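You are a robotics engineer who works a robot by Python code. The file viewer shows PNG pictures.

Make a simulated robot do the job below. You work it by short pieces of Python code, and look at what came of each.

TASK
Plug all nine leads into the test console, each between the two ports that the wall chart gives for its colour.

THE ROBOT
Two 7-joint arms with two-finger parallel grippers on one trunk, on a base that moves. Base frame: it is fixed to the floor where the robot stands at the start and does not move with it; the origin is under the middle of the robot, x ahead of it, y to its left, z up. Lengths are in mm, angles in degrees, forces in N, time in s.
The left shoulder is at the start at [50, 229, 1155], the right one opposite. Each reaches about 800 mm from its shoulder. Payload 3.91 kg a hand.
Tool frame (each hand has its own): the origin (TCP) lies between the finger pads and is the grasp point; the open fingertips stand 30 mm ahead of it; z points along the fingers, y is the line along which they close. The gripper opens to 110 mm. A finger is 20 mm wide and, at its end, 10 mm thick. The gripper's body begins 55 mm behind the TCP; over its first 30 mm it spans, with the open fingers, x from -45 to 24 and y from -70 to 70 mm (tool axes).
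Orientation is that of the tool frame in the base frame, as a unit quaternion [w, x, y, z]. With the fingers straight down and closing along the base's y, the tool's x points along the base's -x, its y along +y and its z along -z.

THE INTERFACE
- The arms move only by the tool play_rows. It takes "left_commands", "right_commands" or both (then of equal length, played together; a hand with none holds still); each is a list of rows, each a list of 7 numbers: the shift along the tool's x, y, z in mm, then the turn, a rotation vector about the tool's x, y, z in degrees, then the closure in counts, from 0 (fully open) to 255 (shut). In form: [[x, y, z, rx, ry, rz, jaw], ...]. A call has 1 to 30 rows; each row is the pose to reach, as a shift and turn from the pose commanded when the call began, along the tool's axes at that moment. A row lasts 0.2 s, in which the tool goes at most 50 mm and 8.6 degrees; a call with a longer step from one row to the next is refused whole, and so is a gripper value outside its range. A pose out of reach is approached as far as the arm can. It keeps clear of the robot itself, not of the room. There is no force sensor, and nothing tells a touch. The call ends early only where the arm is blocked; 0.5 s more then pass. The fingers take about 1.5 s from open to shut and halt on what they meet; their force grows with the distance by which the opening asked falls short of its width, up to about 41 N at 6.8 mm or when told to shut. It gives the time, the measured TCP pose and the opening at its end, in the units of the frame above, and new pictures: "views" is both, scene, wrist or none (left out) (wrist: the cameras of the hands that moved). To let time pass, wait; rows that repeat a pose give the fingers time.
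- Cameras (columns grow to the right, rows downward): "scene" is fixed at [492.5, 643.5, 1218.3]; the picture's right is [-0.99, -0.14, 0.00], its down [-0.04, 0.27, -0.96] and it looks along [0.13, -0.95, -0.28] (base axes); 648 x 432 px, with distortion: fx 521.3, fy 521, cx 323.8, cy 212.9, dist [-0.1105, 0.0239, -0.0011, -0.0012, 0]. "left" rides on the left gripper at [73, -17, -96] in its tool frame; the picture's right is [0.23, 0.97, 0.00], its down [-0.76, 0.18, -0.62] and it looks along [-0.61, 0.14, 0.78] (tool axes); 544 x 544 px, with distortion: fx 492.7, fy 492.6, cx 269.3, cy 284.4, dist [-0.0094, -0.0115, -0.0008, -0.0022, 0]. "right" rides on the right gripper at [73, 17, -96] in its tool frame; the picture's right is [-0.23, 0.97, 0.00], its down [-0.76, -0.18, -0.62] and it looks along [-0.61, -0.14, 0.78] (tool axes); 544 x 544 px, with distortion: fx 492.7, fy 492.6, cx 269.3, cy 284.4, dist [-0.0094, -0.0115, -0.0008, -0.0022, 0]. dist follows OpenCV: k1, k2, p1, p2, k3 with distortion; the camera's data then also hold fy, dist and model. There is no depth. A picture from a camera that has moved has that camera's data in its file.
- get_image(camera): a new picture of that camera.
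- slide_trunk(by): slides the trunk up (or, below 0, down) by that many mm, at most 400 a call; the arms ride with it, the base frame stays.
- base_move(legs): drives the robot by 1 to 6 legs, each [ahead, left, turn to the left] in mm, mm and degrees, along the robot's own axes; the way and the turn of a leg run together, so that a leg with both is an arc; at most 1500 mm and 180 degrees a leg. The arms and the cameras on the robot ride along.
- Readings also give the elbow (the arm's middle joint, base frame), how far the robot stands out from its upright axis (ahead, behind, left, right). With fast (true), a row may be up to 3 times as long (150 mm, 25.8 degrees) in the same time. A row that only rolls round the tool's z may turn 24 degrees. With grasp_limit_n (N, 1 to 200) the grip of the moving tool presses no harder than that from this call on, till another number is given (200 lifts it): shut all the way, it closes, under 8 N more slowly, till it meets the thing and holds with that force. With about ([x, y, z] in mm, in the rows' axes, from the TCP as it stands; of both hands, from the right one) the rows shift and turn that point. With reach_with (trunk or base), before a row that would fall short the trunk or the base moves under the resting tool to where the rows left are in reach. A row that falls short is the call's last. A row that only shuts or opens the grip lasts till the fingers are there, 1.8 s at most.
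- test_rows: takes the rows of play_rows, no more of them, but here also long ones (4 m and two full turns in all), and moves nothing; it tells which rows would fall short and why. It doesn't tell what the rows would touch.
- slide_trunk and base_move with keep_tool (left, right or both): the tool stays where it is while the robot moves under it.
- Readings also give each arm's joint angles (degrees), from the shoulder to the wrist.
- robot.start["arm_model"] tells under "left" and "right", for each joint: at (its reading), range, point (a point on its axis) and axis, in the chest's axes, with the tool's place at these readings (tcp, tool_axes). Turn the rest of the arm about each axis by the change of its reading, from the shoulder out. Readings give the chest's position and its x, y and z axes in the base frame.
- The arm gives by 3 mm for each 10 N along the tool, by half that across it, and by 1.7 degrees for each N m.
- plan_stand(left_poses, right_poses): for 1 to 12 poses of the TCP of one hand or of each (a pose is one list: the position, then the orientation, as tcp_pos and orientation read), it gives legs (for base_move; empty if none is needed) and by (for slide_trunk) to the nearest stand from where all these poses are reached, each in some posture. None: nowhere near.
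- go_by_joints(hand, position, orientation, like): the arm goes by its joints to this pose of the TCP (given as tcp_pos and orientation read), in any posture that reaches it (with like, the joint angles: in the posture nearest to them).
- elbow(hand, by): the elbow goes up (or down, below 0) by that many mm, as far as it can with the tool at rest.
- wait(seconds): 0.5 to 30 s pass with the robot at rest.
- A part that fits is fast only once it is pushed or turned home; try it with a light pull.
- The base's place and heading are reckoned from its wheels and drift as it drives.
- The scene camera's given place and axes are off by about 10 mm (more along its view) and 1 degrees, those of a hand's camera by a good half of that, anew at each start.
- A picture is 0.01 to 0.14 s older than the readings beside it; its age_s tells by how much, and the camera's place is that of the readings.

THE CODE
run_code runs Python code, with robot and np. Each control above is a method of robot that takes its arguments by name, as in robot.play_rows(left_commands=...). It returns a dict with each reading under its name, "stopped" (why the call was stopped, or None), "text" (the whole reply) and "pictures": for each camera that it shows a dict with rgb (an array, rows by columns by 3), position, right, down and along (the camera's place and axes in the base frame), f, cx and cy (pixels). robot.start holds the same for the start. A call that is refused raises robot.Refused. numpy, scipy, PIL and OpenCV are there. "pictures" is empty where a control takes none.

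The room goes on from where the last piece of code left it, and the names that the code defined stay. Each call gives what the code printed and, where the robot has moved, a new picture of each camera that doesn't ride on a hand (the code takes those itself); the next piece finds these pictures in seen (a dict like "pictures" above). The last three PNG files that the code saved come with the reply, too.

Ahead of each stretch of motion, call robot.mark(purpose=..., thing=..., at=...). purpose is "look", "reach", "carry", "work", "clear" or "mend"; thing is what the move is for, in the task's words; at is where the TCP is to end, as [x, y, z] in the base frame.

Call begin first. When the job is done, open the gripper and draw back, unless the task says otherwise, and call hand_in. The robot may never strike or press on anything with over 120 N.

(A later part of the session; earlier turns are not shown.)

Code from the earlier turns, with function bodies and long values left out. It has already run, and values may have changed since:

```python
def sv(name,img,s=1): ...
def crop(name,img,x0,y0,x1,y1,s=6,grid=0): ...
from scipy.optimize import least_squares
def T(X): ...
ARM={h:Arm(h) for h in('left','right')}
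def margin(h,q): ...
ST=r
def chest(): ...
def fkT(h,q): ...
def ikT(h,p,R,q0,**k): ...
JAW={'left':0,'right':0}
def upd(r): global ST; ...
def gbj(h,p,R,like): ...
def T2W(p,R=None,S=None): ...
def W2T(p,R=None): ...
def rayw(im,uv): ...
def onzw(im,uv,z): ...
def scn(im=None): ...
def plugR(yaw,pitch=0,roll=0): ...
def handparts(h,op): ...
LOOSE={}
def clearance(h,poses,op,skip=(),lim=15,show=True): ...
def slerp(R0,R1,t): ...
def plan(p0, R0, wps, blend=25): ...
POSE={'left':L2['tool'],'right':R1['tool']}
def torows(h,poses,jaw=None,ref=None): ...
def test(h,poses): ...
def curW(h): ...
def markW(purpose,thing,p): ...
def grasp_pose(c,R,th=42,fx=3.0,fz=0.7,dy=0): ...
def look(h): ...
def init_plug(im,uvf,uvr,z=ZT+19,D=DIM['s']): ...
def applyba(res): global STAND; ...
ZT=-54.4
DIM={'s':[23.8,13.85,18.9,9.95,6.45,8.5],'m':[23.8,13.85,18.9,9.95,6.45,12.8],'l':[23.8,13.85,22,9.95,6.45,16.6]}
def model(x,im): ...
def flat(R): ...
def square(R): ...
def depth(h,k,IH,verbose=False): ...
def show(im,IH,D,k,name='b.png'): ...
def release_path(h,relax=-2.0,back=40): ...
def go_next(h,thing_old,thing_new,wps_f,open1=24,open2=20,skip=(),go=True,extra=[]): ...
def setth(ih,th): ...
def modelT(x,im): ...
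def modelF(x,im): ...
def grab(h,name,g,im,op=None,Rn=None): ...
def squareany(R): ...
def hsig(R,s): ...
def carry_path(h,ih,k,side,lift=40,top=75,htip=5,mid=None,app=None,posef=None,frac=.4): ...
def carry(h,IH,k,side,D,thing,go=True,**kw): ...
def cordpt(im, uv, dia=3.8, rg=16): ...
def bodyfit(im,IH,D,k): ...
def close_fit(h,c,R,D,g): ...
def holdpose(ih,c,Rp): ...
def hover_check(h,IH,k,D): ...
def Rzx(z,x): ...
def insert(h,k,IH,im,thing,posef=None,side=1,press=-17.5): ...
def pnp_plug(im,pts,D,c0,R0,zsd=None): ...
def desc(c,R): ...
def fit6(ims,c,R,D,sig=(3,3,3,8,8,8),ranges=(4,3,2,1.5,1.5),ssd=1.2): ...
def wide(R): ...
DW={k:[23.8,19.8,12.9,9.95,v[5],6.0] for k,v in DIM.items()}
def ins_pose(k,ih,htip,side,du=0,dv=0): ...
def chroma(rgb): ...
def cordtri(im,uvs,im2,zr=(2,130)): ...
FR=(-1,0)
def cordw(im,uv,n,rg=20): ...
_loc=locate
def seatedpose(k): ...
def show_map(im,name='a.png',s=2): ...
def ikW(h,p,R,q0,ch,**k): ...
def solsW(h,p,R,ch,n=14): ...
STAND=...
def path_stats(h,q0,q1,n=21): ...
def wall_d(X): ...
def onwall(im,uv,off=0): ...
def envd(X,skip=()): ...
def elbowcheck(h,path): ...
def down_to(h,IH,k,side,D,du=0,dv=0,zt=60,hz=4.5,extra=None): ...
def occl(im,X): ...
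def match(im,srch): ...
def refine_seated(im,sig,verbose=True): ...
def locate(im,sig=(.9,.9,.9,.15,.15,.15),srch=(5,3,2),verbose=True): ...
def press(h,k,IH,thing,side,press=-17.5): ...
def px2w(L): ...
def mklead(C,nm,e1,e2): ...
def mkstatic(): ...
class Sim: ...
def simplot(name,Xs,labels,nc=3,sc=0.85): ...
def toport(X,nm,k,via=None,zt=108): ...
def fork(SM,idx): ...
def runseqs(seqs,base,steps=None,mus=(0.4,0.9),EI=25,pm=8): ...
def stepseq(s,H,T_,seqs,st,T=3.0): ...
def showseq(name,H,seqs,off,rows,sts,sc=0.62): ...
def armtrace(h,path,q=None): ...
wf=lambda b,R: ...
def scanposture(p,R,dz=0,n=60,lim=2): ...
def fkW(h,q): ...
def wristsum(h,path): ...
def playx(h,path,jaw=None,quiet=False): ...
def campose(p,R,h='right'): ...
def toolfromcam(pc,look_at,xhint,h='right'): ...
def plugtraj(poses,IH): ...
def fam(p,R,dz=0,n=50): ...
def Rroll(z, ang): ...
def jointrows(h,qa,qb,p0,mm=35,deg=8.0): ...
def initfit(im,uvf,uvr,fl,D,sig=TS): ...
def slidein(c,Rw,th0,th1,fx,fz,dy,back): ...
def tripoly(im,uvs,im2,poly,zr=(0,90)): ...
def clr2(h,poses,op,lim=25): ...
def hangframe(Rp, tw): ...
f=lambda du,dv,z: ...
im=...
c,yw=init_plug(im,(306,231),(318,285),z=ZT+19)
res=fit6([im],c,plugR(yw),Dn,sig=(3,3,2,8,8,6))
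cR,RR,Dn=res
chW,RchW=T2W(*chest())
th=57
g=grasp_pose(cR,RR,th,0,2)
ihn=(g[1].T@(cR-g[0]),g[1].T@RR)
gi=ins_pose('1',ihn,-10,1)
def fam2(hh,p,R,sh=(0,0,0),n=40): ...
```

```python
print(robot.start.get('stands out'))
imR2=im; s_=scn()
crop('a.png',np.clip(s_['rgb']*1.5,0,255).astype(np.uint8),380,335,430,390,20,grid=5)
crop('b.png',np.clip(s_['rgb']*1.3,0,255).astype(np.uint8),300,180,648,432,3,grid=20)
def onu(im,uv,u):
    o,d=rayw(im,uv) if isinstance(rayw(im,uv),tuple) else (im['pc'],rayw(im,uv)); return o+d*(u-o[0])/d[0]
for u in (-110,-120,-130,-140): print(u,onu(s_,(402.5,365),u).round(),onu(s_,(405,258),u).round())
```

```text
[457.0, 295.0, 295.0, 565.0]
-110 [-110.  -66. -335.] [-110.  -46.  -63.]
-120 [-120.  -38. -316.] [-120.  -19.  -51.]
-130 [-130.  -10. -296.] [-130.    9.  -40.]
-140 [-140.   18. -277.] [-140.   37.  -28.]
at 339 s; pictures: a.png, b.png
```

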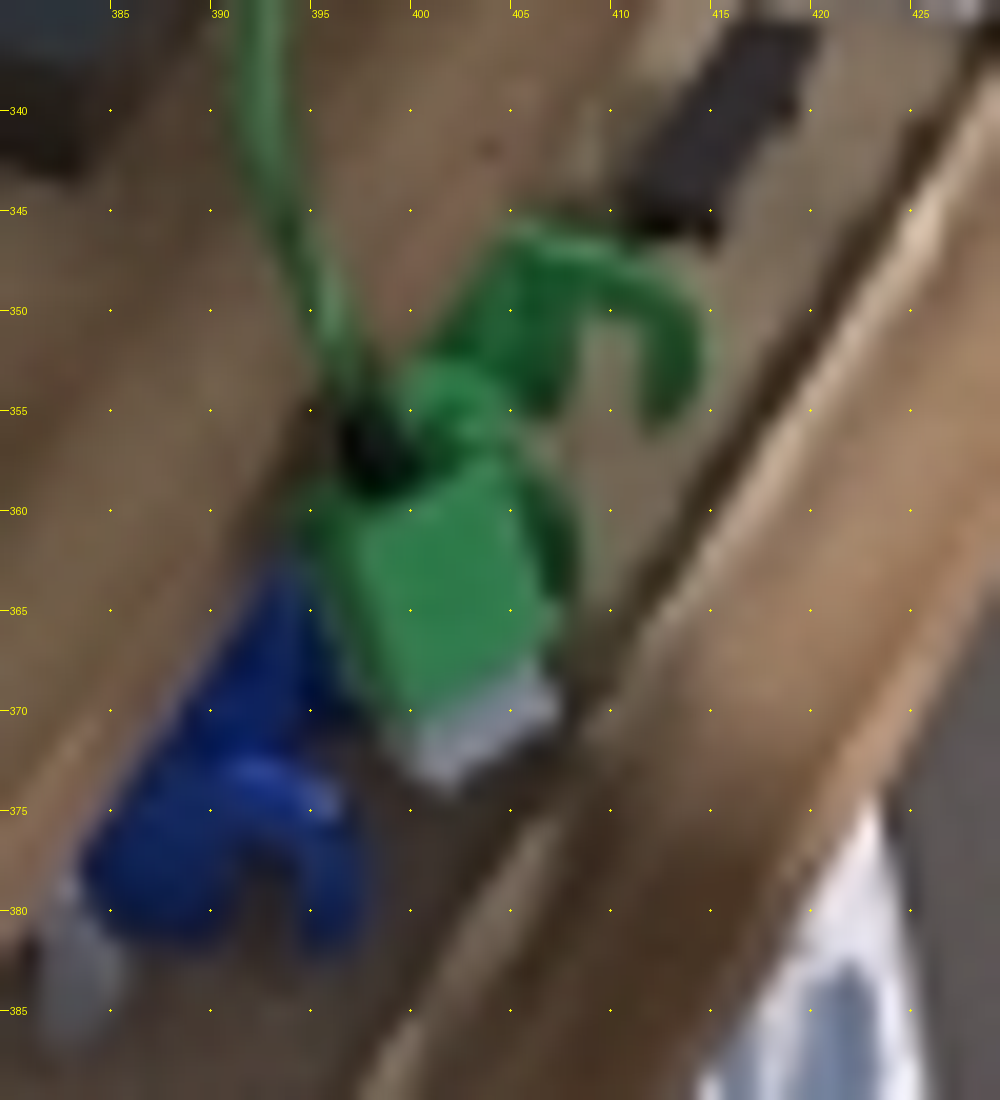

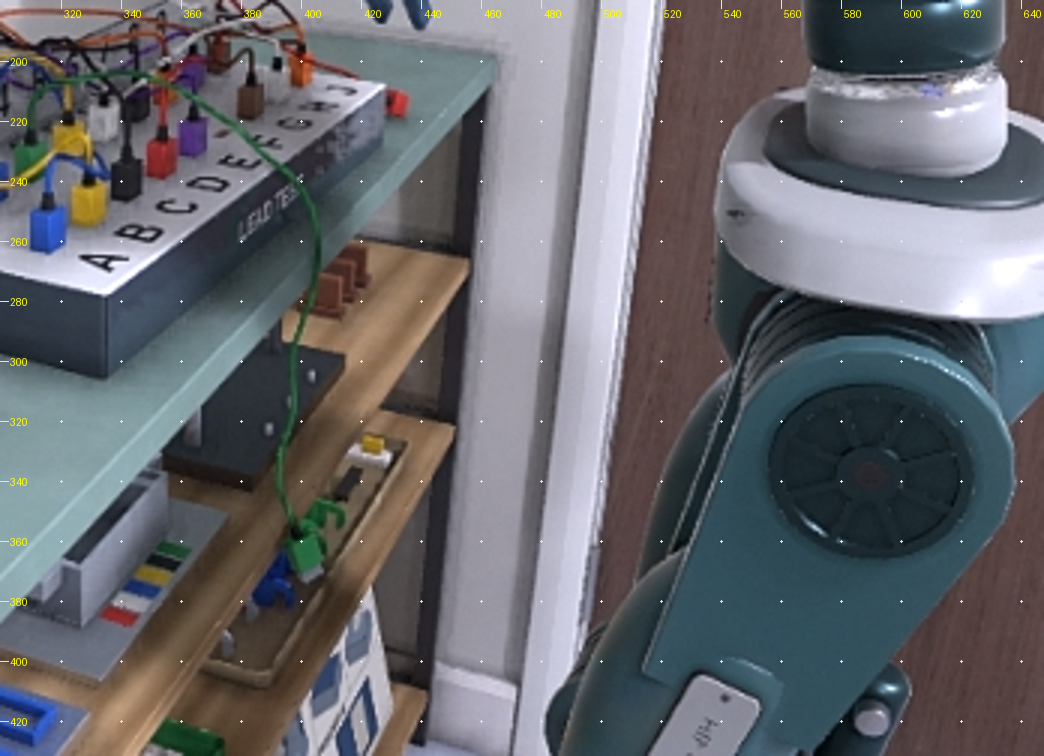

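```python
def onv(im,uv,v):
    r=rayw(im,uv); o,d=r if isinstance(r,tuple) else (im['pc'],r); return o+d*(v-o[1])/d[1]
for uv in [(538,240),(535,310),(520,345),(512,372),(497,395),(483,420)]: print(uv,[onv(s_,uv,v).round().tolist() for v in (57,-30,-70)])
cG=np.array([-131,-8,-295.]); aG=np.array([-0.3,-0.05,-0.95]); aG/=np.linalg.norm(aG)
def frame(a,w):
    w=np.array(w,float); w=w-a*(w@a); w/=np.linalg.norm(w); return np.array([a,np.cross(w,a),w]).T
RG=frame(aG,(np.cos(np.radians(137)),np.sin(np.radians(137)),0))
gG=grasp_pose(cG,RG,42,1,2); ihG=(gG[1].T@(cG-gG[0]),gG[1].T@RG); giF=ins_pose('F',ihG,-10,FR)
print(gG[0],gG[1].round(2)); clr2('left',[gG],30,lim=60)
for sh in ((0,-170,0),(0,-170,-80)):
    print('=== shift',sh)
    for nm,pp in (('green grasp',gG),('F ins',giF),('red grasp',g),('1 ins',gi)):
        print(nm); fam2('left',*pp,sh,n=30)
```

```text
(538, 240) [[-378.0, 57.0, 55.0], [-370.0, -30.0, 26.0], [-366.0, -70.0, 13.0]]
(535, 310) [[-388.0, 57.0, -71.0], [-381.0, -30.0, -112.0], [-378.0, -70.0, -131.0]]
(520, 345) [[-372.0, 57.0, -144.0], [-363.0, -30.0, -193.0], [-359.0, -70.0, -215.0]]
(512, 372) [[-365.0, 57.0, -202.0], [-355.0, -30.0, -257.0], [-351.0, -70.0, -282.0]]
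(497, 395) [[-344.0, 57.0, -259.0], [-332.0, -30.0, -320.0], [-327.0, -70.0, -348.0]]
(483, 420) [[-324.0, 57.0, -324.0], [-311.0, -30.0, -391.0], [-304.0, -70.0, -422.0]]
[-139.77    8.6  -270.74] [[-0.71  0.66  0.24]
 [ 0.49  0.71 -0.51]
 [-0.5  -0.25 -0.83]]
clear2 {'body-table': (-26.0, 0), 'tips-table': (-16.3, 0), 'fing-table': (-15.1, 0), 'wrist-table': (1.5, 0), 'wrist-console': (58.8, 0)}
=== shift (0, -170, 0)
green grasp
[[   1   21  -43   62 -116   27  137 -373  212   95   35]
 [   1   21  -44   62 -116   27  138 -372  213   96   34]
 [  31   28 -106   62  133    2  -62 -254  245  144   31]]
[[   8   26  -61   62   70  -19  -34 -342  235  107   49]
 [  28   29 -101   62   26   -2   41 -263  248  139   46]
 [  28   29 -102   62   22   -2   45 -263  248  140   45]]
F ins
[[  89   10 -136  120 -155   78  -44  -85  158  368    9]
 [  82   17 -129  120 -159   82  -53  -96  190  333    5]]
[[  -5    5  -39  120  -25  -79   37 -405  132   80   24]
 [  -1   10  -44  120  -22  -81   43 -382  157   82   24]
 [   5   16  -50  120  -19  -84   51 -353  185   89   24]]
red grasp
[[  49   -5  -82   68 -115   59  -33 -160   70  189   18]
 [  48   -5  -81   68 -116   59  -34 -161   70  187   18]
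 [  46   -5  -79   68 -118   61  -35 -167   68  181   18]]
[[  44   -6  -75   68   58  -63  144 -177   65  171   17]
 [  42   -6  -72   68   56  -65  143 -183   63  166   17]
 [  26  -16  -47   68   33  -78  129 -250   19  131    7]]
1 ins
[[  40   49  -47   52  -58   84   72 -245  340  232   31]
 [  39   48  -45   52  -59   85   73 -246  339  230   30]
 [  34   44  -31   52  -70   90   75 -250  326  210   25]]
[[  49   52  -69   52  137  -79 -112 -235  351  261   27]
 [  35   45  -33   52  111  -89 -105 -249  327  212   26]
 [  34   44  -30   52  109  -90 -105 -250  324  209   25]]
=== shift (0, -170, -80)
green grasp
[[ -10   23  -30   87 -135   43  151 -424  227   21   21]
 [  -9   23  -31   87 -134   42  152 -423  230   22   20]
 [  -7   26  -35   87 -134   40  156 -413  242   27   16]]
[[   7   37  -60   87   46  -28   -4 -353  289   55   57]
 [  10   39  -66   87   45  -25    2 -339  295   62   57]
 [  23   41  -85   87   36  -18   23 -295  305   83   57]]
F ins
[[  98   15 -128  129 -145   82  -50  -90  183  341   15]
 [  93   19 -124  129 -147   85  -55  -93  200  315   15]
 [  82   24 -114  129 -152   91  -65 -106  227  262   12]]
[[  60   29  -93  129   17  -99   95 -150  250  168   15]
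 [  76   26 -108  129   25  -94  109 -116  237  236   15]
 [  93   19 -124  129   33  -85  125  -93  200  316   15]]
red grasp
[[  53   -3  -76   79 -116   69  -26 -143   79  128   20]
 [  48   -5  -70   79 -121   74  -29 -159   71  109   18]
 [  85   -7 -116   79  -77   36  -22  -88   61  276   16]]
[[  51   -4  -74   79   63  -71  153 -148   76  121   19]
 [  50   -4  -73   79   62  -71  153 -151   75  118   19]
 [  49   -5  -71   79   60  -73  152 -157   72  112   18]]
1 ins
[[  60   62  -78   66  -38   77   76 -249  380  231   38]
 [  79   61 -110   66  -21   72   67 -231  379  272   37]
 [  56   61  -71   66  -41   78   77 -252  379  221   37]]
[[  38   54  -36   66  119  -88  -95 -263  360  168   27]
 [  35   51  -29   66  114  -91  -93 -263  353  155   24]
 [  58   61  -74   66  140  -78 -103 -250  380  226   24]]
at 339 s; pictures: none, as the robot has not moved
```

```python
for az in (150,165):
  for th in (38,48):
    RG=frame(aG,(np.cos(np.radians(az)),np.sin(np.radians(az)),0)); gG=grasp_pose(cG,RG,th,1,2)
    print('az',az,'th',th,gG[0].round(),gG[1][:,2].round(2),'cam',campose(*gG)[0].round()); clr2('right',[gG],30,lim=60)
    fam2('right',*gG,n=30)
# shelf edges
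for uv in [(456,265),(430,305),(410,340),(452,321),(425,365)]:
    print(uv,[onu(s_,uv,u).round().tolist() for u in (-70,-90,-110)])
print('table corner',onzw(s_,(465,199),ZT).round())
```

```text
az 150 th 38 [-141.    4. -269.] [ 0.27 -0.36 -0.89] cam [-219.   81. -215.]
clear2 {'body-table': (-19.5, 0), 'tips-table': (-13.1, 0), 'fing-table': (-10.3, 0), 'wrist-table': (7.7, 0), 'wrist-console': (56.2, 0)}
[[  37   -9 -131   43 -139   62  -53 -217 -107  141   14]
 [  38  -10 -133   43 -137   61  -52 -215 -104  143   13]
 [   5  -11  -44   43  146   64  -89 -348 -101   91   12]]
[[  20   -4  -85   43    1  -68  108 -283 -132  101   19]
 [  29   -5 -107   43   20  -67  118 -247 -127  118   18]
 [  31   -6 -114   43   26  -66  120 -238 -123  124   17]]
az 150 th 48 [-145.    6. -271.] [ 0.41 -0.42 -0.81] cam [-232.   84. -237.]
clear2 {'tips-table': (-12.5, 0), 'fing-table': (-6.3, 0), 'body-table': (-4.9, 0), 'wrist-table': (27.8, 0)}
[[  10  -10  -65   35  149   66  -72 -328  -99   95   13]
 [   9  -11  -60   35  144   65  -73 -334  -95   94   12]
 [   5  -14  -47   35  132   63  -77 -349  -85   95    9]]
[[  18   -9  -89   35   -9  -69  117 -296 -106  101   14]
 [  17   -9  -87   35  -11  -69  116 -299 -106  100   14]
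 [  28  -11 -119   35   19  -68  127 -260  -96  118   12]]
az 165 th 38 [-143.   -1. -268.] [ 0.33 -0.21 -0.92] cam [-236.   49. -208.]
clear2 {'body-table': (-11.5, 0), 'tips-table': (-8.0, 0), 'fing-table': (-2.5, 0), 'wrist-table': (17.4, 0)}
[[  40   -2 -131   55 -150   57  -56 -202 -144  145   14]
 [   3   -1  -52   55  155   59 -101 -361 -150   81    9]
 [   5    0  -56   55  158   60  -99 -353 -156   82    6]]
[[  15    4  -78   55   -7  -63   94 -306 -176   91   27]
 [  37    0 -123   55   25  -59  119 -214 -156  135   23]
 [   4   -1  -53   55  -24  -59   79 -358 -152   82   22]]
az 165 th 48 [-148.   -0. -270.] [ 0.48 -0.24 -0.84] cam [-251.   50. -229.]
clear2 {'tips-table': (-7.3, 0), 'fing-table': (2.1, 0), 'body-table': (4.9, 0), 'wrist-table': (40.2, 0)}
[[   3   -1  -59   52  143   58  -87 -363 -149   81   21]
 [  10    2  -74   52  155   62  -79 -333 -162   85    9]
 [  12    2  -79   52  158   62  -77 -324 -165   87    6]]
[[  19    3  -94   52  -11  -65  110 -293 -167   95   26]
 [  19    3  -94   52  -11  -65  110 -292 -167   95   26]
 [  23    2 -103   52   -4  -65  116 -273 -164  102   25]]
(456, 265) [[-70.0, -641.0, -303.0], [-90.0, -561.0, -270.0], [-110.0, -481.0, -237.0]]
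(430, 305) [[-70.0, -382.0, -331.0], [-90.0, -315.0, -297.0], [-110.0, -248.0, -262.0]]
(410, 340) [[-70.0, -226.0, -363.0], [-90.0, -167.0, -327.0], [-110.0, -108.0, -291.0]]
(452, 321) [[-70.0, -650.0, -512.0], [-90.0, -570.0, -468.0], [-110.0, -490.0, -424.0]]
(425, 365) [[-70.0, -375.0, -526.0], [-90.0, -309.0, -481.0], [-110.0, -243.0, -437.0]]
table corner [-106. -544.  -54.]
at 339 s; pictures: none, as the robot has not moved
```

```python
h='right'; POSE[h]=curW(h); p0,R0=POSE[h]
Rg=Rzx((0.36,-0.06,-0.93),(-1,0.15,0)); pg=np.array([-180,-18,-205.])
Rm=Rzx((0.12,-0.15,-1),(-1,-0.35,0))
path=plan(p0,R0,[(np.array([-165,-250,50.]),slerp(R0,Rm,0.6),35,45),(np.array([-190,-130,-50.]),Rm,40,50),(pg,Rg,35)])
clr2(h,path,30,lim=80); Q=wristsum(h,path); print(len(path)); r=test(h,path)
hp=handparts(h,30); print('min u per row',[int(min((p+X@R.T)[:,0].min() for X in hp.values())) for p,R in path]); print([x[2].tolist() for x in armtrace(h,path)][::3])
pc,Rc=campose(pg,Rg); Y=(np.array([cG,[-125,-5,-256],[-125,-5,-150]])-pc)@Rc; print(pc.round(),(Y[:,:2]/Y[:,2:]*492+[269,284]).round().tolist())
```

```text
clear2 {'body-table': (30.6, 14), 'tips-table': (31.1, 14), 'fing-table': (38.2, 14), 'body-console': (51.8, 8), 'tips-console': (53.9, 5), 'fing-console': (56.6, 6), 'wrist-table': (56.6, 12), 'wrist-console': (78.9, 10)}
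q5 2..60 q6 -101..-68 q7 -9..107 q3 -108..-101 q4 87..131 maxstep 11 err 0.0 elbow-wall 36 fore 51 [  27.   21. -101.   87.    2.  -68.  107.]
15
test: right hand would fall short: row 14, 15 (row 14: the arm would meet the robot's body; short by 30.0 mm and 5.0 degrees; the last pose is in reach with the trunk moved by -150.0 mm; with reach_with the robot looks for a place from which the rows are in reach)
min u per row [-142, -170, -197, -224, -249, -270, -284, -296, -305, -311, -314, -316, -318, -319, -319]
[[-209.0, -418.0, 334.0], [-244.0, -440.0, 332.0], [-240.0, -427.0, 297.0], [-224.0, -374.0, 223.0], [-239.0, -315.0, 159.0]]
[-279.   14. -142.] [[317.0, 141.0], [342.0, 222.0], [400.0, 528.0]]
at 339 s; pictures: scene
```

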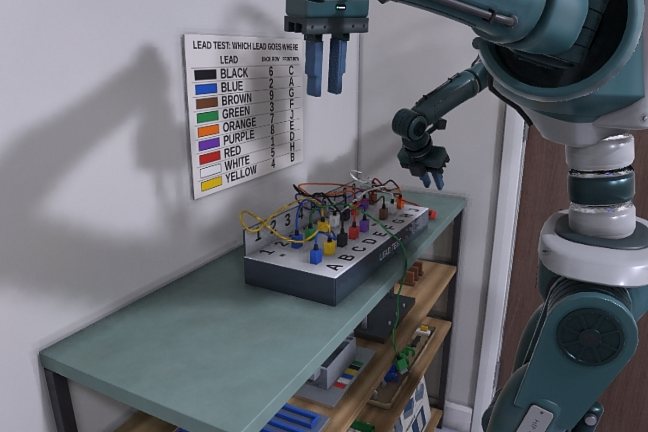

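```python
def tst(h,poses):
    r=robot.test_rows(**{h+'_commands':torows(h,poses,[JAW[h]]*len(poses))}); return r['text'][:260]
base=path[:11]
for pgx,zz,xx in [((-165,-18,-205),(0.3,-0.06,-0.95),(-1,0.15,0)),((-165,-30,-190),(0.25,-0.0,-0.97),(-1,0.0,0)),((-170,-60,-190),(0.3,0.1,-0.95),(-1,-0.3,0))]:
    Rx=Rzx(zz,xx); pp=base+plan(*base[-1],[(np.array(pgx,float),Rx,35)]); print(pgx,campose(*pp[-1])[0].round(),tst(h,pp))
for az,th in ((150,38),(165,38),(165,48),(180,45),(200,45)):
    RG=frame(aG,(np.cos(np.radians(az)),np.sin(np.radians(az)),0)); gG=grasp_pose(cG,RG,th,1,2)
    pp=base+plan(*base[-1],[(gG[0]+[-15,0,70],gG[1],40),(*gG,30)]); print(az,th,campose(*gG)[0].round(),len(pp),tst(h,pp))
```

```text
(-165, -18, -205) [-260.   14. -136.] right hand would fall short: row 14, 15 (row 14: the arm would meet the robot's body; short by 27.0 mm and 4.0 degrees; the last pose is in reach with the trunk moved by -100.0 mm; with reach_with the robot looks for a place from which the rows are in reach)
(-165, -30, -190) [-259.  -13. -115.] right hand would fall short: row 14, 15 (row 14: the arm would meet the robot's body; short by 6.0 mm and 1.0 degrees; the last pose is in reach with the trunk moved by -100.0 mm; with reach_with the robot looks for a place from which the rows are in reach)
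(-170, -60, -190) [-270.  -73. -121.] right hand would fall short: row 13, 14 (row 13: the arm would meet the robot's body; short by 4.0 mm and 1.0 degrees; the last pose is in reach with the trunk moved by -100.0 mm; with reach_with the robot looks for a place from which the rows are in reach)
150 38 [-219.   81. -215.] 19 right hand would fall short: row 15, 16, 17, 18, 19 (row 15: the arm would meet the robot's body; short by 23.0 mm and 6.0 degrees; another posture of the arm reaches the last pose; with reach_with the robot looks for a place from which the rows are in reach)
165 38 [-236.   49. -208.] 17 right hand would fall short: row 14, 15, 16, 17 (row 14: the arm would meet the robot's body; short by 39.0 mm and 7.0 degrees; another posture of the arm reaches the last pose; with reach_with the robot looks for a place from which the rows are in reach)
165 48 [-251.   50. -229.] 18 right hand would fall short: row 14, 15, 16, 17, 18 (row 14: the arm would meet the robot's body; short by 31.0 mm and 7.0 degrees; the last pose is in reach with the trunk moved by -300.0 mm; with reach_with the robot looks for a place from which the rows are
180 45 [-256.   13. -218.] 17 right hand would fall short: row 13, 14, 15, 16, 17 (row 13: the arm would meet the robot's body; short by 7.0 mm and 1.0 degrees; the last pose is in reach with the trunk moved by -300.0 mm; with reach_with the robot looks for a place from which the rows are 
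200 45 [-253.  -39. -216.] 17 right hand would fall short: row 13, 14, 15, 16, 17 (row 13: the arm would meet the robot's body; short by 7.0 mm and 1.0 degrees; the last pose is in reach with the trunk moved by -300.0 mm; with reach_with the robot looks for a place from which the rows are
at 339 s; pictures: scene
```

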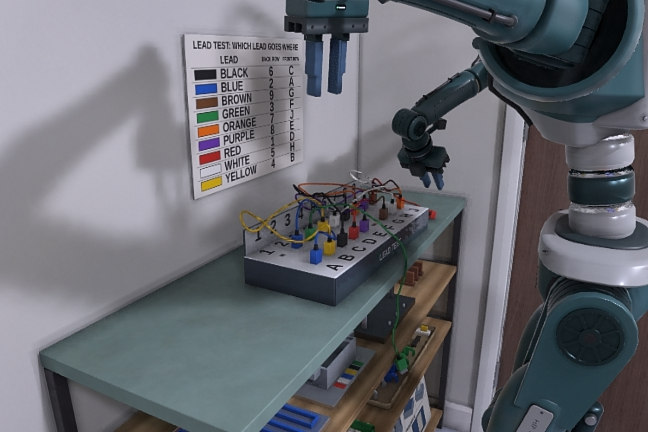

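```python
h='right'; q0=np.array(ST['right_joint angles']); SH=np.array([0,-175,-70.])
hp=handparts(h,26); HP=np.vstack([X[::7] for X in hp.values()])
def geom(q,sh):
    p,R,J=fkT(h,q); p,R=T2W(p,R); J=np.array([T2W(j) for j in J])+sh; return p+sh,R,J
def cost(q):
    p,R,J=geom(q,SH); X=p+HP@R.T; pc,Rc=campose(p,R); y=(np.array([0,-110,50.])-pc)@Rc; uv=y[:2]/max(y[2],30)*492+[269,284]
    F=np.array([J[3]+(J[5]-J[3])*t for t in np.linspace(0,1,5)])
    mg=np.minimum(q-ARM[h].rng[:,0],ARM[h].rng[:,1]-q)
    return np.r_[(q-q0)/40,(uv-[290,90])/50,max(0,60-(wall_d(J[3])[0]-73))/4,max(0,60-(wall_d(F)-58).min())/4,max(0,70-wall_d(X).min())/4,max(0,235-X[:,2].min())/5,np.maximum(0,14-mg)/2,max(0,X[:,1].max()+270)/8,max(0,20-q[1])/2]
best=[]
for i in range(12):
    r=least_squares(cost,q0+np.random.randn(7)*25*(i>0)); best.append((r.cost,r.x))
best.sort(key=lambda t:t[0])
for c_,q in best[:4]:
    p,R,J=geom(q,SH); print(round(c_,1),q.round(),'tcp',p.round(),'z',R[:,2].round(2),'cam',campose(p,R)[0].round(),'elbow',J[3].round(),'wrist',J[5].round(),cost(q)[7:13].round(1))
qP=best[0][1]
ps=[geom(q0+(qP-q0)*t,np.zeros(3)) for t in np.linspace(0,1,11)]
print([p.round().tolist() for p,R,J in ps]); clearance(h,[(p,R) for p,R,J in ps],26,lim=90); print('elbow-wall',[int(wall_d(J[3])[0]-73) for p,R,J in ps])
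```

```text
5.1 [ 97.  20. -98.  47.  18. -77.  74.] tcp [ 304. -459.  324.] z [ 0.64 -0.75 -0.16] cam [ 234. -379.  265.] elbow [ -94. -433.  351.] wrist [ 183. -316.  354.] [ 0.  -0.   0.1  0.   0.1  0. ]
6.4 [ 110.   19. -116.   41.  144. -102.  -66.] tcp [ 126. -286.  269.] z [-0.3   0.37 -0.88] cam [ 132. -390.  333.] elbow [-107. -432.  415.] wrist [ 183. -357.  436.] [1.1 0.4 0.4 0.  0.  0. ]
6.4 [ 111.   19. -118.   41.  145. -102.  -67.] tcp [ 125. -286.  269.] z [-0.31  0.37 -0.88] cam [ 132. -390.  332.] elbow [-108. -431.  416.] wrist [ 183. -357.  435.] [1.1 0.4 0.4 0.  0.  0. ]
6.4 [ 110.   19. -116.   41.  144. -102.  -67.] tcp [ 127. -286.  269.] z [-0.3   0.37 -0.88] cam [ 133. -390.  333.] elbow [-107. -432.  415.] wrist [ 183. -357.  436.] [1.2 0.4 0.4 0.  0.  0. ]
[[-76.0, -307.0, 53.0], [-20.0, -306.0, 64.0], [33.0, -305.0, 82.0], [84.0, -304.0, 106.0], [131.0, -302.0, 137.0], [174.0, -300.0, 172.0], [211.0, -297.0, 212.0], [243.0, -294.0, 255.0], [269.0, -291.0, 300.0], [290.0, -288.0, 347.0], [304.0, -284.0, 394.0]]
clear {'tips-wall': (-103.4, 10), 'fing-wall': (-92.3, 10), 'body-wall': (-77.6, 10), 'wrist-wall': (-30.6, 10), 'cam-wall': (-17.9, 10), 'body-sJ': (51.2, 1), 'tips-R2': (60.1, 0), 'body-plate': (61.4, 3), 'fing-plate': (61.9, 3), 'body-s9': (64.2, 2), 'tips-plate': (66.8, 3), 'body-console': (68.8, 0), 'fing-console': (75.1, 0), 'tips-console': (76.8, 0), 'fing-R2': (78.0, 0), 'tips-table': (78.3, 0), 'fing-sJ': (80.0, 1), 'wrist-sJ': (80.3, 0), 'body-sH': (87.1, 1), 'fing-s9': (87.2, 2)}
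elbow-wall [67, 80, 93, 107, 122, 138, 155, 173, 191, 209, 228]
at 339 s; pictures: none, as the robot has not moved
```

```python
def cost(q,wc=1.0):
    p,R,J=geom(q,SH); X=p+HP@R.T; pc,Rc=campose(p,R); y=(np.array([0,-110,50.])-pc)@Rc; uv=y[:2]/max(y[2],30)*492+[269,284]
    F=np.array([J[3]+(J[5]-J[3])*t for t in np.linspace(0,1,5)])
    mg=np.minimum(q-ARM[h].rng[:,0],ARM[h].rng[:,1]-q)
    return np.r_[(q-q0)/40,wc*(uv-[290,90])/70,max(0,60-(wall_d(J[3])[0]-73))/4,max(0,60-(wall_d(F)-58).min())/4,max(0,70-wall_d(X).min())/4,max(0,235-X[:,2].min())/5,np.maximum(0,12-mg)/2,max(0,X[:,1].max()+250)/8,max(0,18-q[1])/2,max(0,X[:,0].max()-90)/5]
for wc in (1,0):
  best=[]
  for i in range(14):
    r=least_squares(lambda q:cost(q,wc),q0+np.random.randn(7)*30*(i>0)); best.append((r.cost,r.x))
  best.sort(key=lambda t:t[0])
  for c_,q in best[:8:2]:
    p,R,J=geom(q,SH); print(round(c_,1),q.round(),'tcp',p.round(),'z',R[:,2].round(2),'cam',campose(p,R)[0].round(),'elbow',J[3].round(),'wrist',J[5].round(),cost(q)[7:13].round(1))
  if wc: qP=best[0][1]
  else: qP0=best[0][1]
for qq in (qP,qP0):
  ps=[geom(q0+(qq-q0)*t,np.zeros(3)) for t in np.linspace(0,1,11)]
  print([p.round().tolist() for p,R,J in ps]); clearance(h,[(p,R) for p,R,J in ps],26,lim=70); print('elbow-wall',[int(wall_d(J[3])[0]-73) for p,R,J in ps])
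```

```text
7.1 [ 148.   17. -134.   58.  149. -103.  -61.] tcp [  40. -288.  479.] z [ 0.01  0.08 -1.  ] cam [  21. -368.  569.] elbow [-221. -421.  569.] wrist [  38. -304.  668.] [0.7 0.5 0.5 0.  0.  0. ]
7.1 [ 148.   17. -134.   58.  150. -103.  -61.] tcp [  40. -288.  479.] z [ 0.01  0.08 -1.  ] cam [  21. -368.  568.] elbow [-220. -421.  569.] wrist [  38. -304.  668.] [0.7 0.5 0.5 0.  0.  0. ]
15.2 [  31.   14.    8.  132.   62. -104.  -94.] tcp [ -10. -279.  266.] z [ 0.55  0.69 -0.47] cam [ -16. -398.  289.] elbow [-219. -423.   73.] wrist [-116. -410.  355.] [3.  0.6 1.1 0.  0.  0.4]
16.2 [ 159.   17.  -16.  134.  155. -106.   42.] tcp [-438. -258.  404.] z [ 0.69  0.3  -0.66] cam [-484. -358.  456.] elbow [-302. -432.  605.] wrist [-569. -315.  529.] [-0.9 -2.1  0.5  0.   0.   0. ]
3.2 [ 100.   18.  -23.   97.   35. -103.  -18.] tcp [  55. -282.  635.] z [ 0.97  0.19 -0.17] cam [ -41. -340.  588.] elbow [-101. -434.  391.] wrist [-128. -318.  667.] [105.4 -83.5   0.1   0.    0.    0. ]
3.4 [ 147.   17. -108.   47.   47. -103.  -22.] tcp [  65. -462.  720.] z [ 0.45 -0.87 -0.2 ] cam [ -41. -404.  708.] elbow [-220. -420.  569.] wrist [ -21. -297.  758.] [163.2  -8.9   0.2   0.    0.    0. ]
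6.6 [  82.   17.   -3.   76.  137. -103.  -20.] tcp [ -61. -286.  567.] z [-0.54  0.84 -0.  ] cam [ -22. -375.  494.] elbow [ -93. -434.  298.] wrist [  41. -446.  567.] [ -58.4 -101.7    0.3    0.     0.     0. ]
28.2 [ 145.   17. -143.  134.   53.  -77.  -13.] tcp [  26. -303.  264.] z [ 0.86 -0.35 -0.37] cam [ -56. -322.  353.] elbow [-207. -426.  558.] wrist [-137. -237.  335.] [0.3 8.3 1.7 0.  0.  0.1]
[[-76.0, -307.0, 53.0], [-49.0, -297.0, 79.0], [-24.0, -286.0, 111.0], [-1.0, -272.0, 148.0], [20.0, -256.0, 192.0], [38.0, -237.0, 241.0], [51.0, -216.0, 295.0], [59.0, -193.0, 353.0], [61.0, -168.0, 416.0], [55.0, -141.0, 481.0], [40.0, -113.0, 549.0]]
clear {'body-sJ': (52.9, 0), 'tips-R2': (60.1, 0), 'body-console': (68.8, 0)}
elbow-wall [67, 81, 95, 110, 126, 143, 160, 177, 195, 214, 232]
[[-76.0, -307.0, 53.0], [-10.0, -268.0, 99.0], [44.0, -229.0, 157.0], [84.0, -193.0, 224.0], [112.0, -160.0, 296.0], [126.0, -134.0, 372.0], [128.0, -114.0, 448.0], [119.0, -101.0, 522.0], [103.0, -96.0, 590.0], [81.0, -98.0, 651.0], [55.0, -107.0, 705.0]]
clear {'body-sJ': (52.9, 0), 'tips-wall': (58.6, 6), 'tips-R2': (60.1, 0), 'body-console': (68.8, 0)}
elbow-wall [67, 81, 95, 110, 126, 143, 160, 177, 193, 210, 226]
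at 339 s; pictures: none, as the robot has not moved
```

```python
pP,RP,_=geom(qP,np.zeros(3))
markW('clear','right arm, out of the way of the left hand',pP)
pT,RT=W2T(pP,RP)
r=gbj('right',pT,RT,qP)
print(curW('right')[0].round(),np.round(ST['right_joint angles']),T2W(T(ST['right_elbow'])).round(),ST['stands out'],ST['time_s'])
POSE['right']=curW('right')
ir=look('right'); sv('a.png',ir['rgb'],2)
```

```text
right p [ 712.9 -261.7 1423.7] open 25.6 q [ 145   19 -125   58  142 -106  -57] elb [ 463. -405. 1505.] chest z 1264.3 stopped None t 342.2
[  40. -114.  549.] [ 145.   19. -125.   58.  142. -106.  -57.] [-208. -259.  630.] [537.0, 295.0, 560.0, 391.0] 342.2
at 342 s; pictures: scene, a.png
```

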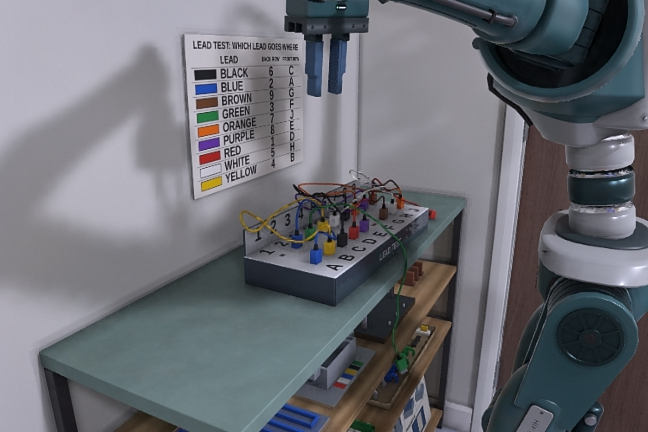

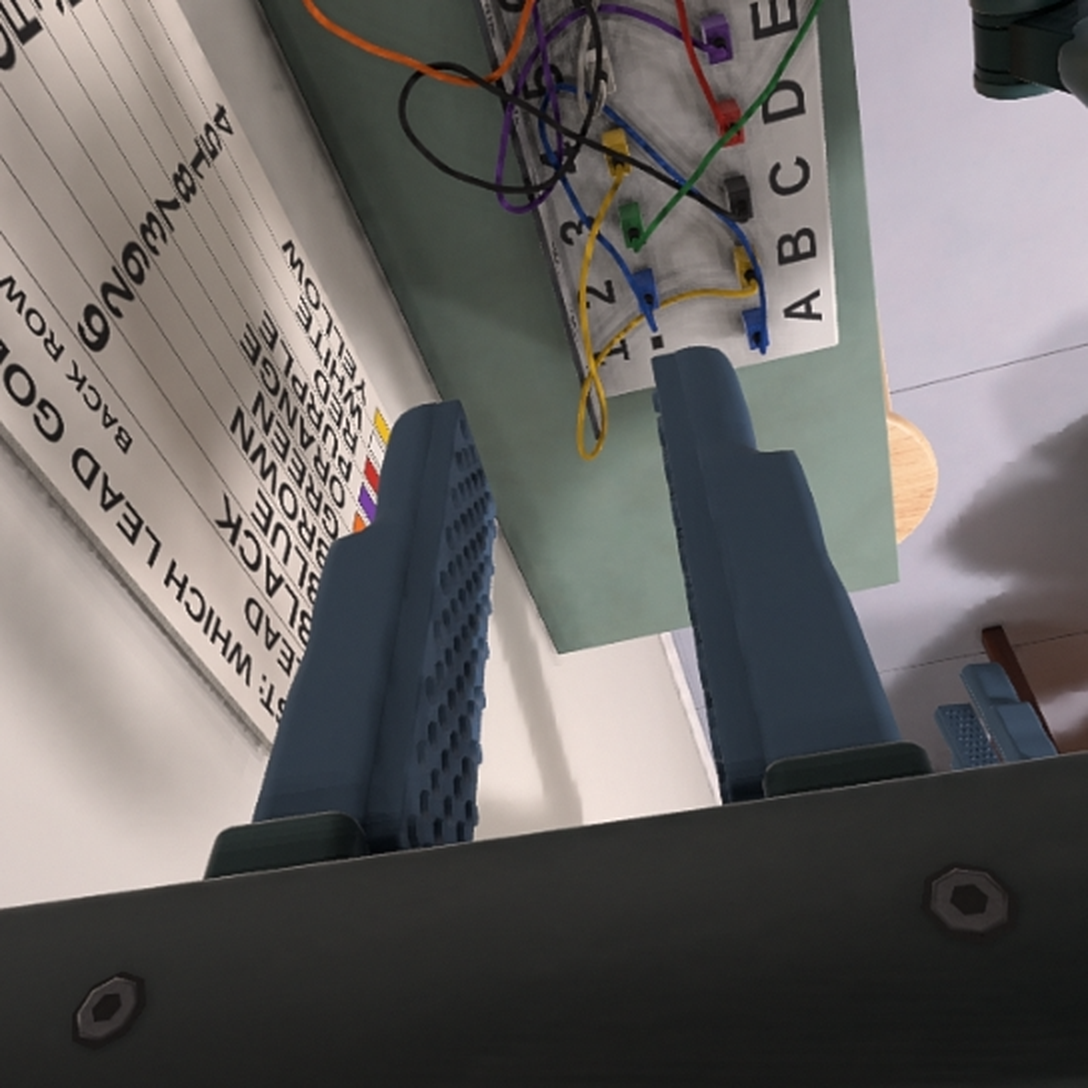

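```python
h='left'; POSE[h]=curW(h); pL0,RL0=POSE[h]; print(pL0.round(),RL0.round(2))
def shifted(path,sh): return [(p-np.array(sh,float),R) for p,R in path]
def sub(path,n=30): return path if len(path)<=n else [path[int(round(i))] for i in np.linspace(0,len(path)-1,n)]
for sh in ((0,-175,0),(0,-175,-100),(0,-210,-100)):
  for az,th in ((140,42),(155,42),(170,42)):
    RG=frame(aG,(np.cos(np.radians(az)),np.sin(np.radians(az)),0)); gG=grasp_pose(cG,RG,th,1,2)
    st=(pL0+sh,RL0)
    pp=plan(*st,[(np.array([-175,90,60.]),slerp(RL0,gG[1],0.6),45,60),(gG[0]+[-35,20,90],gG[1],45),(*gG,30)])
    print(sh,az,th,len(pp),tst(h,sub(shifted(pp,sh)))[:170]); wristsum(h,shifted(pp,sh))
```

```text
[-99. 276. 324.] [[-0.94  0.33  0.11]
 [ 0.32  0.94 -0.1 ]
 [-0.13 -0.06 -0.99]]
(0, -175, 0) 140 42 15 left hand would fall short: row 4, 5, 6 (row 4: joint 4 at its end (1 is at the shoulder); short by 42.0 mm and 3.0 degrees; another posture of the arm reaches the last p
q5 37..101 q6 -95..-28 q7 -40..47 q3 -87..-9 q4 63..142 maxstep 48 err 18.7 elbow-wall 863 fore 768 [ -2.  19. -38.  63.  57. -28. -40.]
(0, -175, 0) 155 42 15 left hand would fall short: row 3, 4, 5, 6, 7, 8, 11, 12, 13, 14, 15 (row 3: joint 4 at its end (1 is at the shoulder); short by 9.0 mm and 1.0 degrees; another posture o
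q5 20..101 q6 -107..-31 q7 -21..50 q3 -88..-2 q4 68..141 maxstep 48 err 22.0 elbow-wall 817 fore 736 [-11.   7. -20.  68.  27. -31. -21.]
(0, -175, 0) 170 42 15 left hand would fall short: row 3, 4, 5, 6, 7, 8, 9, 11, 12, 13, 14, 15 (row 3: joint 4 at its end (1 is at the shoulder); short by 16.0 mm and 1.0 degrees; the last pose
q5 0..100 q6 -113..-31 q7 -2..54 q3 -88..-2 q4 70..141 maxstep 46 err 25.3 elbow-wall 766 fore 698 [-15.  -4. -11.  70.   0. -31.  -1.]
(0, -175, -100) 140 42 13 left hand would fall short: row 3, 4, 5, 6, 7, 8, 9, 10 (row 3: joint 4 at its end (1 is at the shoulder); short by 41.0 mm and 4.0 degrees; another posture of the arm re
q5 28..102 q6 -113..-62 q7 -51..47 q3 -83..9 q4 93..138 maxstep 53 err 49.5 elbow-wall 776 fore 767 [-19.  -4.   1.  93.  31. -62. -51.]
(0, -175, -100) 155 42 13 left hand would fall short: row 3, 4, 5, 6, 7, 8, 9, 10, 11, 13 (row 3: joint 4 at its end (1 is at the shoulder); short by 45.0 mm and 3.0 degrees; another posture of th
q5 15..101 q6 -113..-55 q7 -33..49 q3 -84..6 q4 97..141 maxstep 53 err 56.7 elbow-wall 758 fore 736 [-23.  -7.  -1.  97.  17. -55. -33.]
(0, -175, -100) 170 42 13 left hand would fall short: row 2, 3, 4, 5, 6, 7, 8, 9, 10, 11, 12, 13 (row 2: joint 4 at its end (1 is at the shoulder); short by 5.0 mm and 0.0 degrees; the last pose i
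q5 -7..100 q6 -113..-49 q7 -27..53 q3 -84..5 q4 98..137 maxstep 58 err 61.3 elbow-wall 683 fore 694 [-25. -19.   3.  98.  -1. -49. -22.]
(0, -210, -100) 140 42 13 left hand would fall short: row 3, 4, 5, 6, 7, 8, 9 (row 3: joint 4 at its end (1 is at the shoulder); short by 34.0 mm and 3.0 degrees; another posture of the arm reache
q5 41..102 q6 -113..-56 q7 -41..45 q3 -83..9 q4 93..137 maxstep 53 err 43.6 elbow-wall 855 fore 803 [-18.  13.  -8.  93.  41. -56. -41.]
(0, -210, -100) 155 42 13 left hand would fall short: row 3, 4, 5, 6, 7, 8, 9, 10, 11, 13 (row 3: joint 4 at its end (1 is at the shoulder); short by 42.0 mm and 3.0 degrees; another posture of th
q5 21..101 q6 -113..-57 q7 -39..48 q3 -83..14 q4 97..141 maxstep 54 err 52.2 elbow-wall 763 fore 764 [-23.  -7.   4.  97.  22. -57. -39.]
(0, -210, -100) 170 42 13 left hand would fall short: row 3, 4, 5, 6, 7, 8, 9, 10, 11, 12, 13 (row 3: joint 4 at its end (1 is at the shoulder); short by 46.0 mm and 3.0 degrees; the last pose is 
q5 3..101 q6 -113..-51 q7 -31..50 q3 -84..12 q4 99..137 maxstep 54 err 58.9 elbow-wall 691 fore 706 [-25. -19.   9.  99.   4. -51. -30.]
at 342 s; pictures: scene
```

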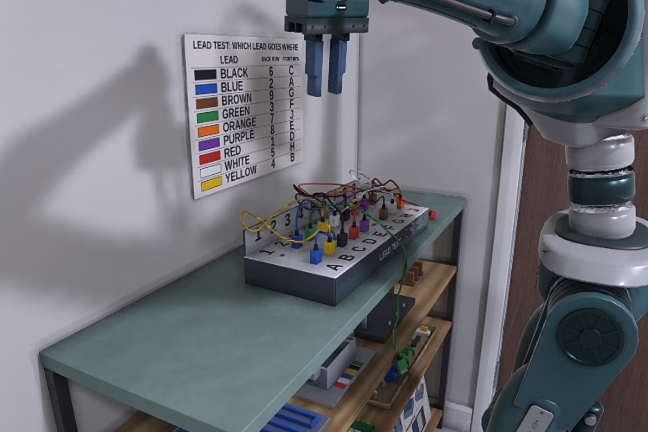

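```python
def gpath(st,gG):
    xh=gG[1][:,0]*[1,1,0]
    return plan(*st,[(np.array([-150,50,95.]),Rzx((-0.06,0,-1),xh),42,40),(np.array([-186,40,-20.]),Rzx((0.02,-0.05,-1),xh),40,40),(gG[0]+[-35,15,90],slerp(Rzx((0.02,-0.05,-1),xh),gG[1],0.8),40,30),(*gG,30)])
for sh in ((0,-175,0),(0,-195,0),(-25,-190,0)):
  for az,th in ((140,42),(155,42),(170,42)):
    RG=frame(aG,(np.cos(np.radians(az)),np.sin(np.radians(az)),0)); gG=grasp_pose(cG,RG,th,1,2)
    pp=gpath((pL0+sh,RL0),gG)
    print(sh,az,th,len(pp),tst(h,sub(shifted(pp,sh)))[:200]); wristsum(h,shifted(pp,sh))
clr2(h,pp[:-3],30,lim=60)
```

```text
(0, -175, 0) 140 42 16 left hand would fall short: row 13, 14, 15, 16 (row 13: the arm would meet the robot's body; short by 26.0 mm and 3.0 degrees; another posture of the arm reaches the last pose; with reach_with the rob
q5 0..103 q6 -92..-4 q7 49..68 q3 -115..-85 q4 63..136 maxstep 12 err 0.1 elbow-wall 900 fore 719 [  27.   29. -100.   63.    0.   -4.   68.]
(0, -175, 0) 155 42 16 left hand would fall short: row 13, 14, 15, 16 (row 13: the arm would meet the robot's body; short by 35.0 mm and 4.0 degrees; another posture of the arm reaches the last pose; with reach_with the rob
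q5 -13..103 q6 -92..-21 q7 51..94 q3 -116..-85 q4 68..136 maxstep 11 err 0.1 elbow-wall 894 fore 719 [  28.   28. -104.   68.  -13.  -21.   94.]
(0, -175, 0) 170 42 16 left hand would fall short: row 13, 14, 15, 16 (row 13: the arm would meet the robot's body; short by 32.0 mm and 3.0 degrees; the last pose is in reach with the trunk moved by -250.0 mm; with reach_w
q5 -8..103 q6 -92..-37 q7 53..110 q3 -117..-85 q4 70..136 maxstep 11 err 0.0 elbow-wall 870 fore 698 [  32.   23. -112.   70.   -8.  -37.  110.]
(0, -195, 0) 140 42 16 every row is in reach
q5 2..103 q6 -92..-2 q7 48..65 q3 -115..-85 q4 63..137 maxstep 12 err 0.1 elbow-wall 911 fore 739 [  27.   32. -100.   63.    2.   -2.   65.]
(0, -195, 0) 155 42 16 left hand would fall short: row 13, 14, 15, 16 (row 13: the arm would meet the robot's body; short by 33.0 mm and 4.0 degrees; another posture of the arm reaches the last pose; with reach_with the rob
q5 -13..103 q6 -92..-19 q7 50..92 q3 -115..-85 q4 69..137 maxstep 11 err 0.1 elbow-wall 907 fore 739 [  26.   31. -101.   69.  -13.  -19.   92.]
(0, -195, 0) 170 42 16 left hand would fall short: row 13, 14, 15, 16 (row 13: the arm would meet the robot's body; short by 33.0 mm and 3.0 degrees; the last pose is in reach with the trunk moved by -250.0 mm; with reach_w
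q5 -10..103 q6 -92..-35 q7 52..109 q3 -116..-85 q4 71..137 maxstep 11 err 0.0 elbow-wall 886 fore 718 [  31.   26. -110.   71.  -10.  -35.  109.]
(-25, -190, 0) 140 42 16 every row is in reach
q5 14..102 q6 -92..0 q7 46..59 q3 -113..-85 q4 59..134 maxstep 12 err 0.1 elbow-wall 897 fore 734 [  31.   29. -105.   59.   14.   -0.   59.]
(-25, -190, 0) 155 42 16 every row is in reach
q5 -6..102 q6 -92..-17 q7 50..86 q3 -113..-85 q4 65..134 maxstep 11 err 0.1 elbow-wall 896 fore 734 [  28.   28. -101.   65.   -6.  -17.   86.]
(-25, -190, 0) 170 42 16 left hand would fall short: row 13, 14, 15, 16 (row 13: the arm would meet the robot's body; short by 24.0 mm and 2.0 degrees; another posture of the arm reaches the last pose; with reach_with the rob
q5 -6..102 q6 -92..-33 q7 52..105 q3 -114..-85 q4 68..134 maxstep 11 err 0.0 elbow-wall 876 fore 713 [  32.   24. -109.   68.   -6.  -33.  105.]
clear2 {'body-table': (21.3, 10), 'tips-table': (26.5, 12), 'fing-table': (32.7, 12), 'body-console': (49.8, 9), 'wrist-table': (51.3, 12)}
at 342 s; pictures: scene
```

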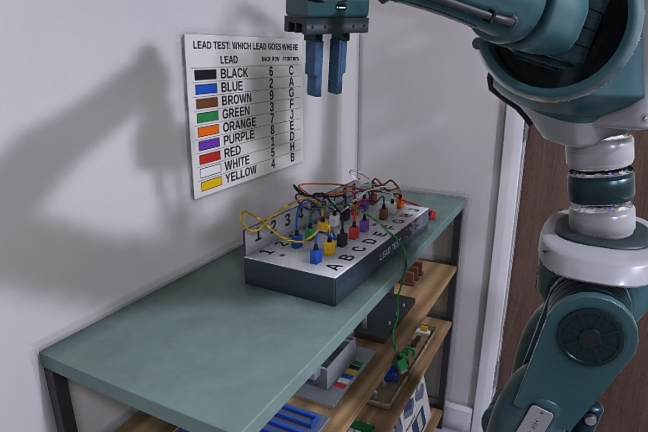

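```python
for sh in ((-50,-190,0),(-80,-190,0)):
  for az,th in ((155,42),(170,42),(170,52),(185,45)):
    RG=frame(aG,(np.cos(np.radians(az)),np.sin(np.radians(az)),0)); gG=grasp_pose(cG,RG,th,1,2)
    pp=gpath((pL0+sh,RL0),gG)
    print(sh,az,th,len(pp),tst(h,sub(shifted(pp,sh)))[:120]); 
for sh in ((-50,-190,0),(-50,-190,-120),(-80,-190,-150)):
    print('=== shift',sh)
    for nm,pp in (('F ins',giF),('red grasp',g),('1 ins',gi)):
        print(nm); fam2('left',*pp,sh,n=24)
```

```text
(-50, -190, 0) 155 42 16 every row is in reach
(-50, -190, 0) 170 42 16 every row is in reach
(-50, -190, 0) 170 52 16 every row is in reach
(-50, -190, 0) 185 45 16 every row is in reach
(-80, -190, 0) 155 42 16 every row is in reach
(-80, -190, 0) 170 42 16 every row is in reach
(-80, -190, 0) 170 52 16 every row is in reach
(-80, -190, 0) 185 45 16 every row is in reach
=== shift (-50, -190, 0)
F ins
[[  80   24 -124  114 -160   75  -63 -158  208  329    4]
 [  77   26 -121  114 -161   76  -66 -164  215  317    3]
 [  75   27 -118  114 -162   76  -68 -169  220  307    2]]
[[   6   12  -39  114  -15  -79   41 -396  146   86   30]
 [  29   28  -67  114   -1  -83   70 -298  228  148   30]
 [   3    8  -35  114  -17  -78   36 -411  126   82   30]]
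red grasp
[[  58   -5  -90   59  -98   53  -42 -181   52  226   18]
 [  59   -5  -91   59  -97   52  -42 -179   52  230   18]
 [  38  -11  -54   59 -132   72  -52 -248   21  159   12]]
[[  60   -5  -94   59   86  -50  138 -176   52  235   18]
 [  60   -5  -94   59   86  -50  138 -175   52  236   18]
 [  69   -6 -110   59  103  -41  137 -158   43  275   17]]
1 ins
  none
=== shift (-50, -190, -120)
F ins
[[  73   34  -93  126 -151   91  -87 -185  251  188   13]
 [  53   31  -73  126 -160   98 -102 -220  242  109    4]
 [   5  -14  -25  126  155   95 -169 -398   14  -27    3]]
[[  79   33  -99  127   32  -88   98 -177  249  215   17]
 [  51   31  -71  127   18  -99   76 -224  240  101   16]
 [  19    9  -39  126   -8 -103   38 -327  134  -17   12]]
red grasp
[[  77    0  -96   75  -86   54  -29 -141   75  197   23]
 [  79    0  -98   75  -83   52  -29 -138   74  206   23]
 [  79   -1  -99   75  -82   51  -30 -138   74  210   22]]
[[  88   -3 -111   75  111  -43  148 -134   63  250   20]
 [  52   -5  -63   75   63  -79  145 -193   52   89   18]
 [  49   -7  -57   75   57  -83  143 -205   42   76   16]]
1 ins
[[  74   54  -91   48  -31   86   73 -250  334  215   29]
 [  65   53  -69   48  -45   90   78 -256  331  188   25]
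 [  62   52  -64   48  -49   91   79 -257  329  181   24]]
[[  59   51  -56   48  126  -93  -99 -258  326  171   22]
 [  54   48  -44   48  118  -96  -97 -258  319  155   19]
 [  48   41  -19   48   98 -105  -94 -252  293  123   10]]
=== shift (-80, -190, -150)
F ins
[[  60   31  -73  123 -153   97 -103 -230  241  109   11]
 [ 126   10 -141  123 -130   52  -50 -214  138  408    6]]
[[  60   31  -72  123   27  -97   76 -231  240  108   18]
 [  56   30  -67  123   24  -99   73 -238  234   88   16]
 [  51   28  -62  123   21 -101   68 -248  225   67   14]]
red grasp
[[  72   -2  -82   69  -93   66  -34 -177   66  146   21]
 [ 101   -9 -126   69  -35   38  -51 -172   31  286   14]
 [  53  -10  -53   69 -122   86  -40 -222   28   67   13]]
[[  91   -4 -110   69  119  -47  141 -164   56  238   19]
 [  43  -20  -34   69   37  -97  130 -264  -22   40    3]
 [  42  -21  -33   69   36  -98  129 -266  -24   40    2]]
1 ins
[[  70   46  -68   36  -49   96   78 -253  305  169   19]
 [  65   43  -48   36  -63  100   81 -252  297  150   15]
 [  65   43  -48   36  -64  100   81 -252  297  150   15]]
[[  63   42  -43   36  112 -102  -98 -252  294  145   13]
 [  61   39  -30   36  102 -105  -97 -249  285  133   10]]
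at 342 s; pictures: scene
```

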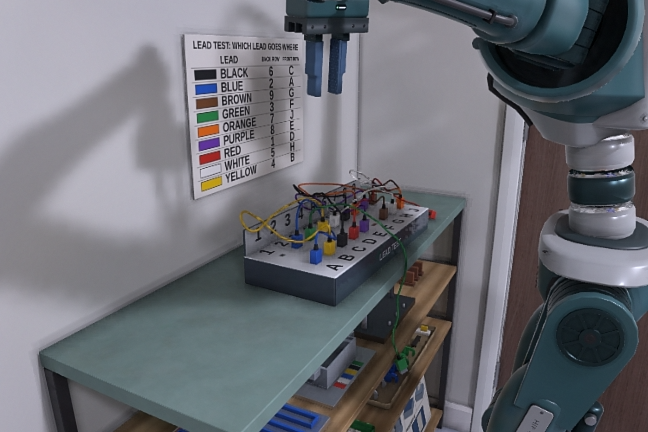

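```python
sG0=scn()
markW('reach','green lead, hanging plug',cG+[-10,10,25])
r=upd(robot.base_move(legs=[[-50,-185,0]])); print(r['text'][-700:])
chW,RchW=T2W(*chest()); print('chest W',chW,np.degrees(np.arctan2(RchW[1,0],RchW[0,0])))
iL=look('left'); x=_loc(iL,sig=(8,8,2,.3,.3,1.2),srch=(16,6,3,2)); show_map(iL)
```

```text
time_s: 344.8
left_tcp_pos: [467.1, -246.2, 1197.7]
left_orientation: [0.052, 0.353, 0.933, -0.051]
left_opening: 27.8
left_joint angles: [106.5, 64.1, -81.5, 129.0, 107.3, -95.6, 48.1]
left_elbow: [439.8, 70.0, 1314.8]
right_tcp_pos: [446.2, -659.4, 1422.9]
right_orientation: [0.037, -0.546, 0.837, 0.019]
right_opening: 25.6
right_joint angles: [144.8, 19.5, -124.6, 57.8, 142.3, -105.9, -56.8]
right_elbow: [161.0, -698.3, 1499.2]
trunk travel left (down, up): [-485.0, 18.0]
robot x, y, heading: [66.6, -318.9, -22.1]
stands out: [536.0, 295.0, 560.0, 391.0]
chest position: [66.7, -317.5, 1263.6]
chest axes: [[0.9256, -0.3784, 0.0001], [0.3784, 0.9256, 0.0003], [-0.0002, -0.0002, 1.0]]
chest W [-492.5  -127.56  388.88] 0.24288237430362708
locate [ 2.09  0.18  1.47  0.05  0.09 -0.18] sd [0.9  0.73 0.54 0.11 0.16 0.05] gB:0.1 gC:0.1 gD:0.1 gE:0.4 gF:0.1 pF:0.2 gG:0.2 gH:0.1 gJ:0.2 g1:0.1 p1:0.1 g4:0.0 g7:0.3 g8:0.1
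at 345 s; pictures: scene, a.png
```

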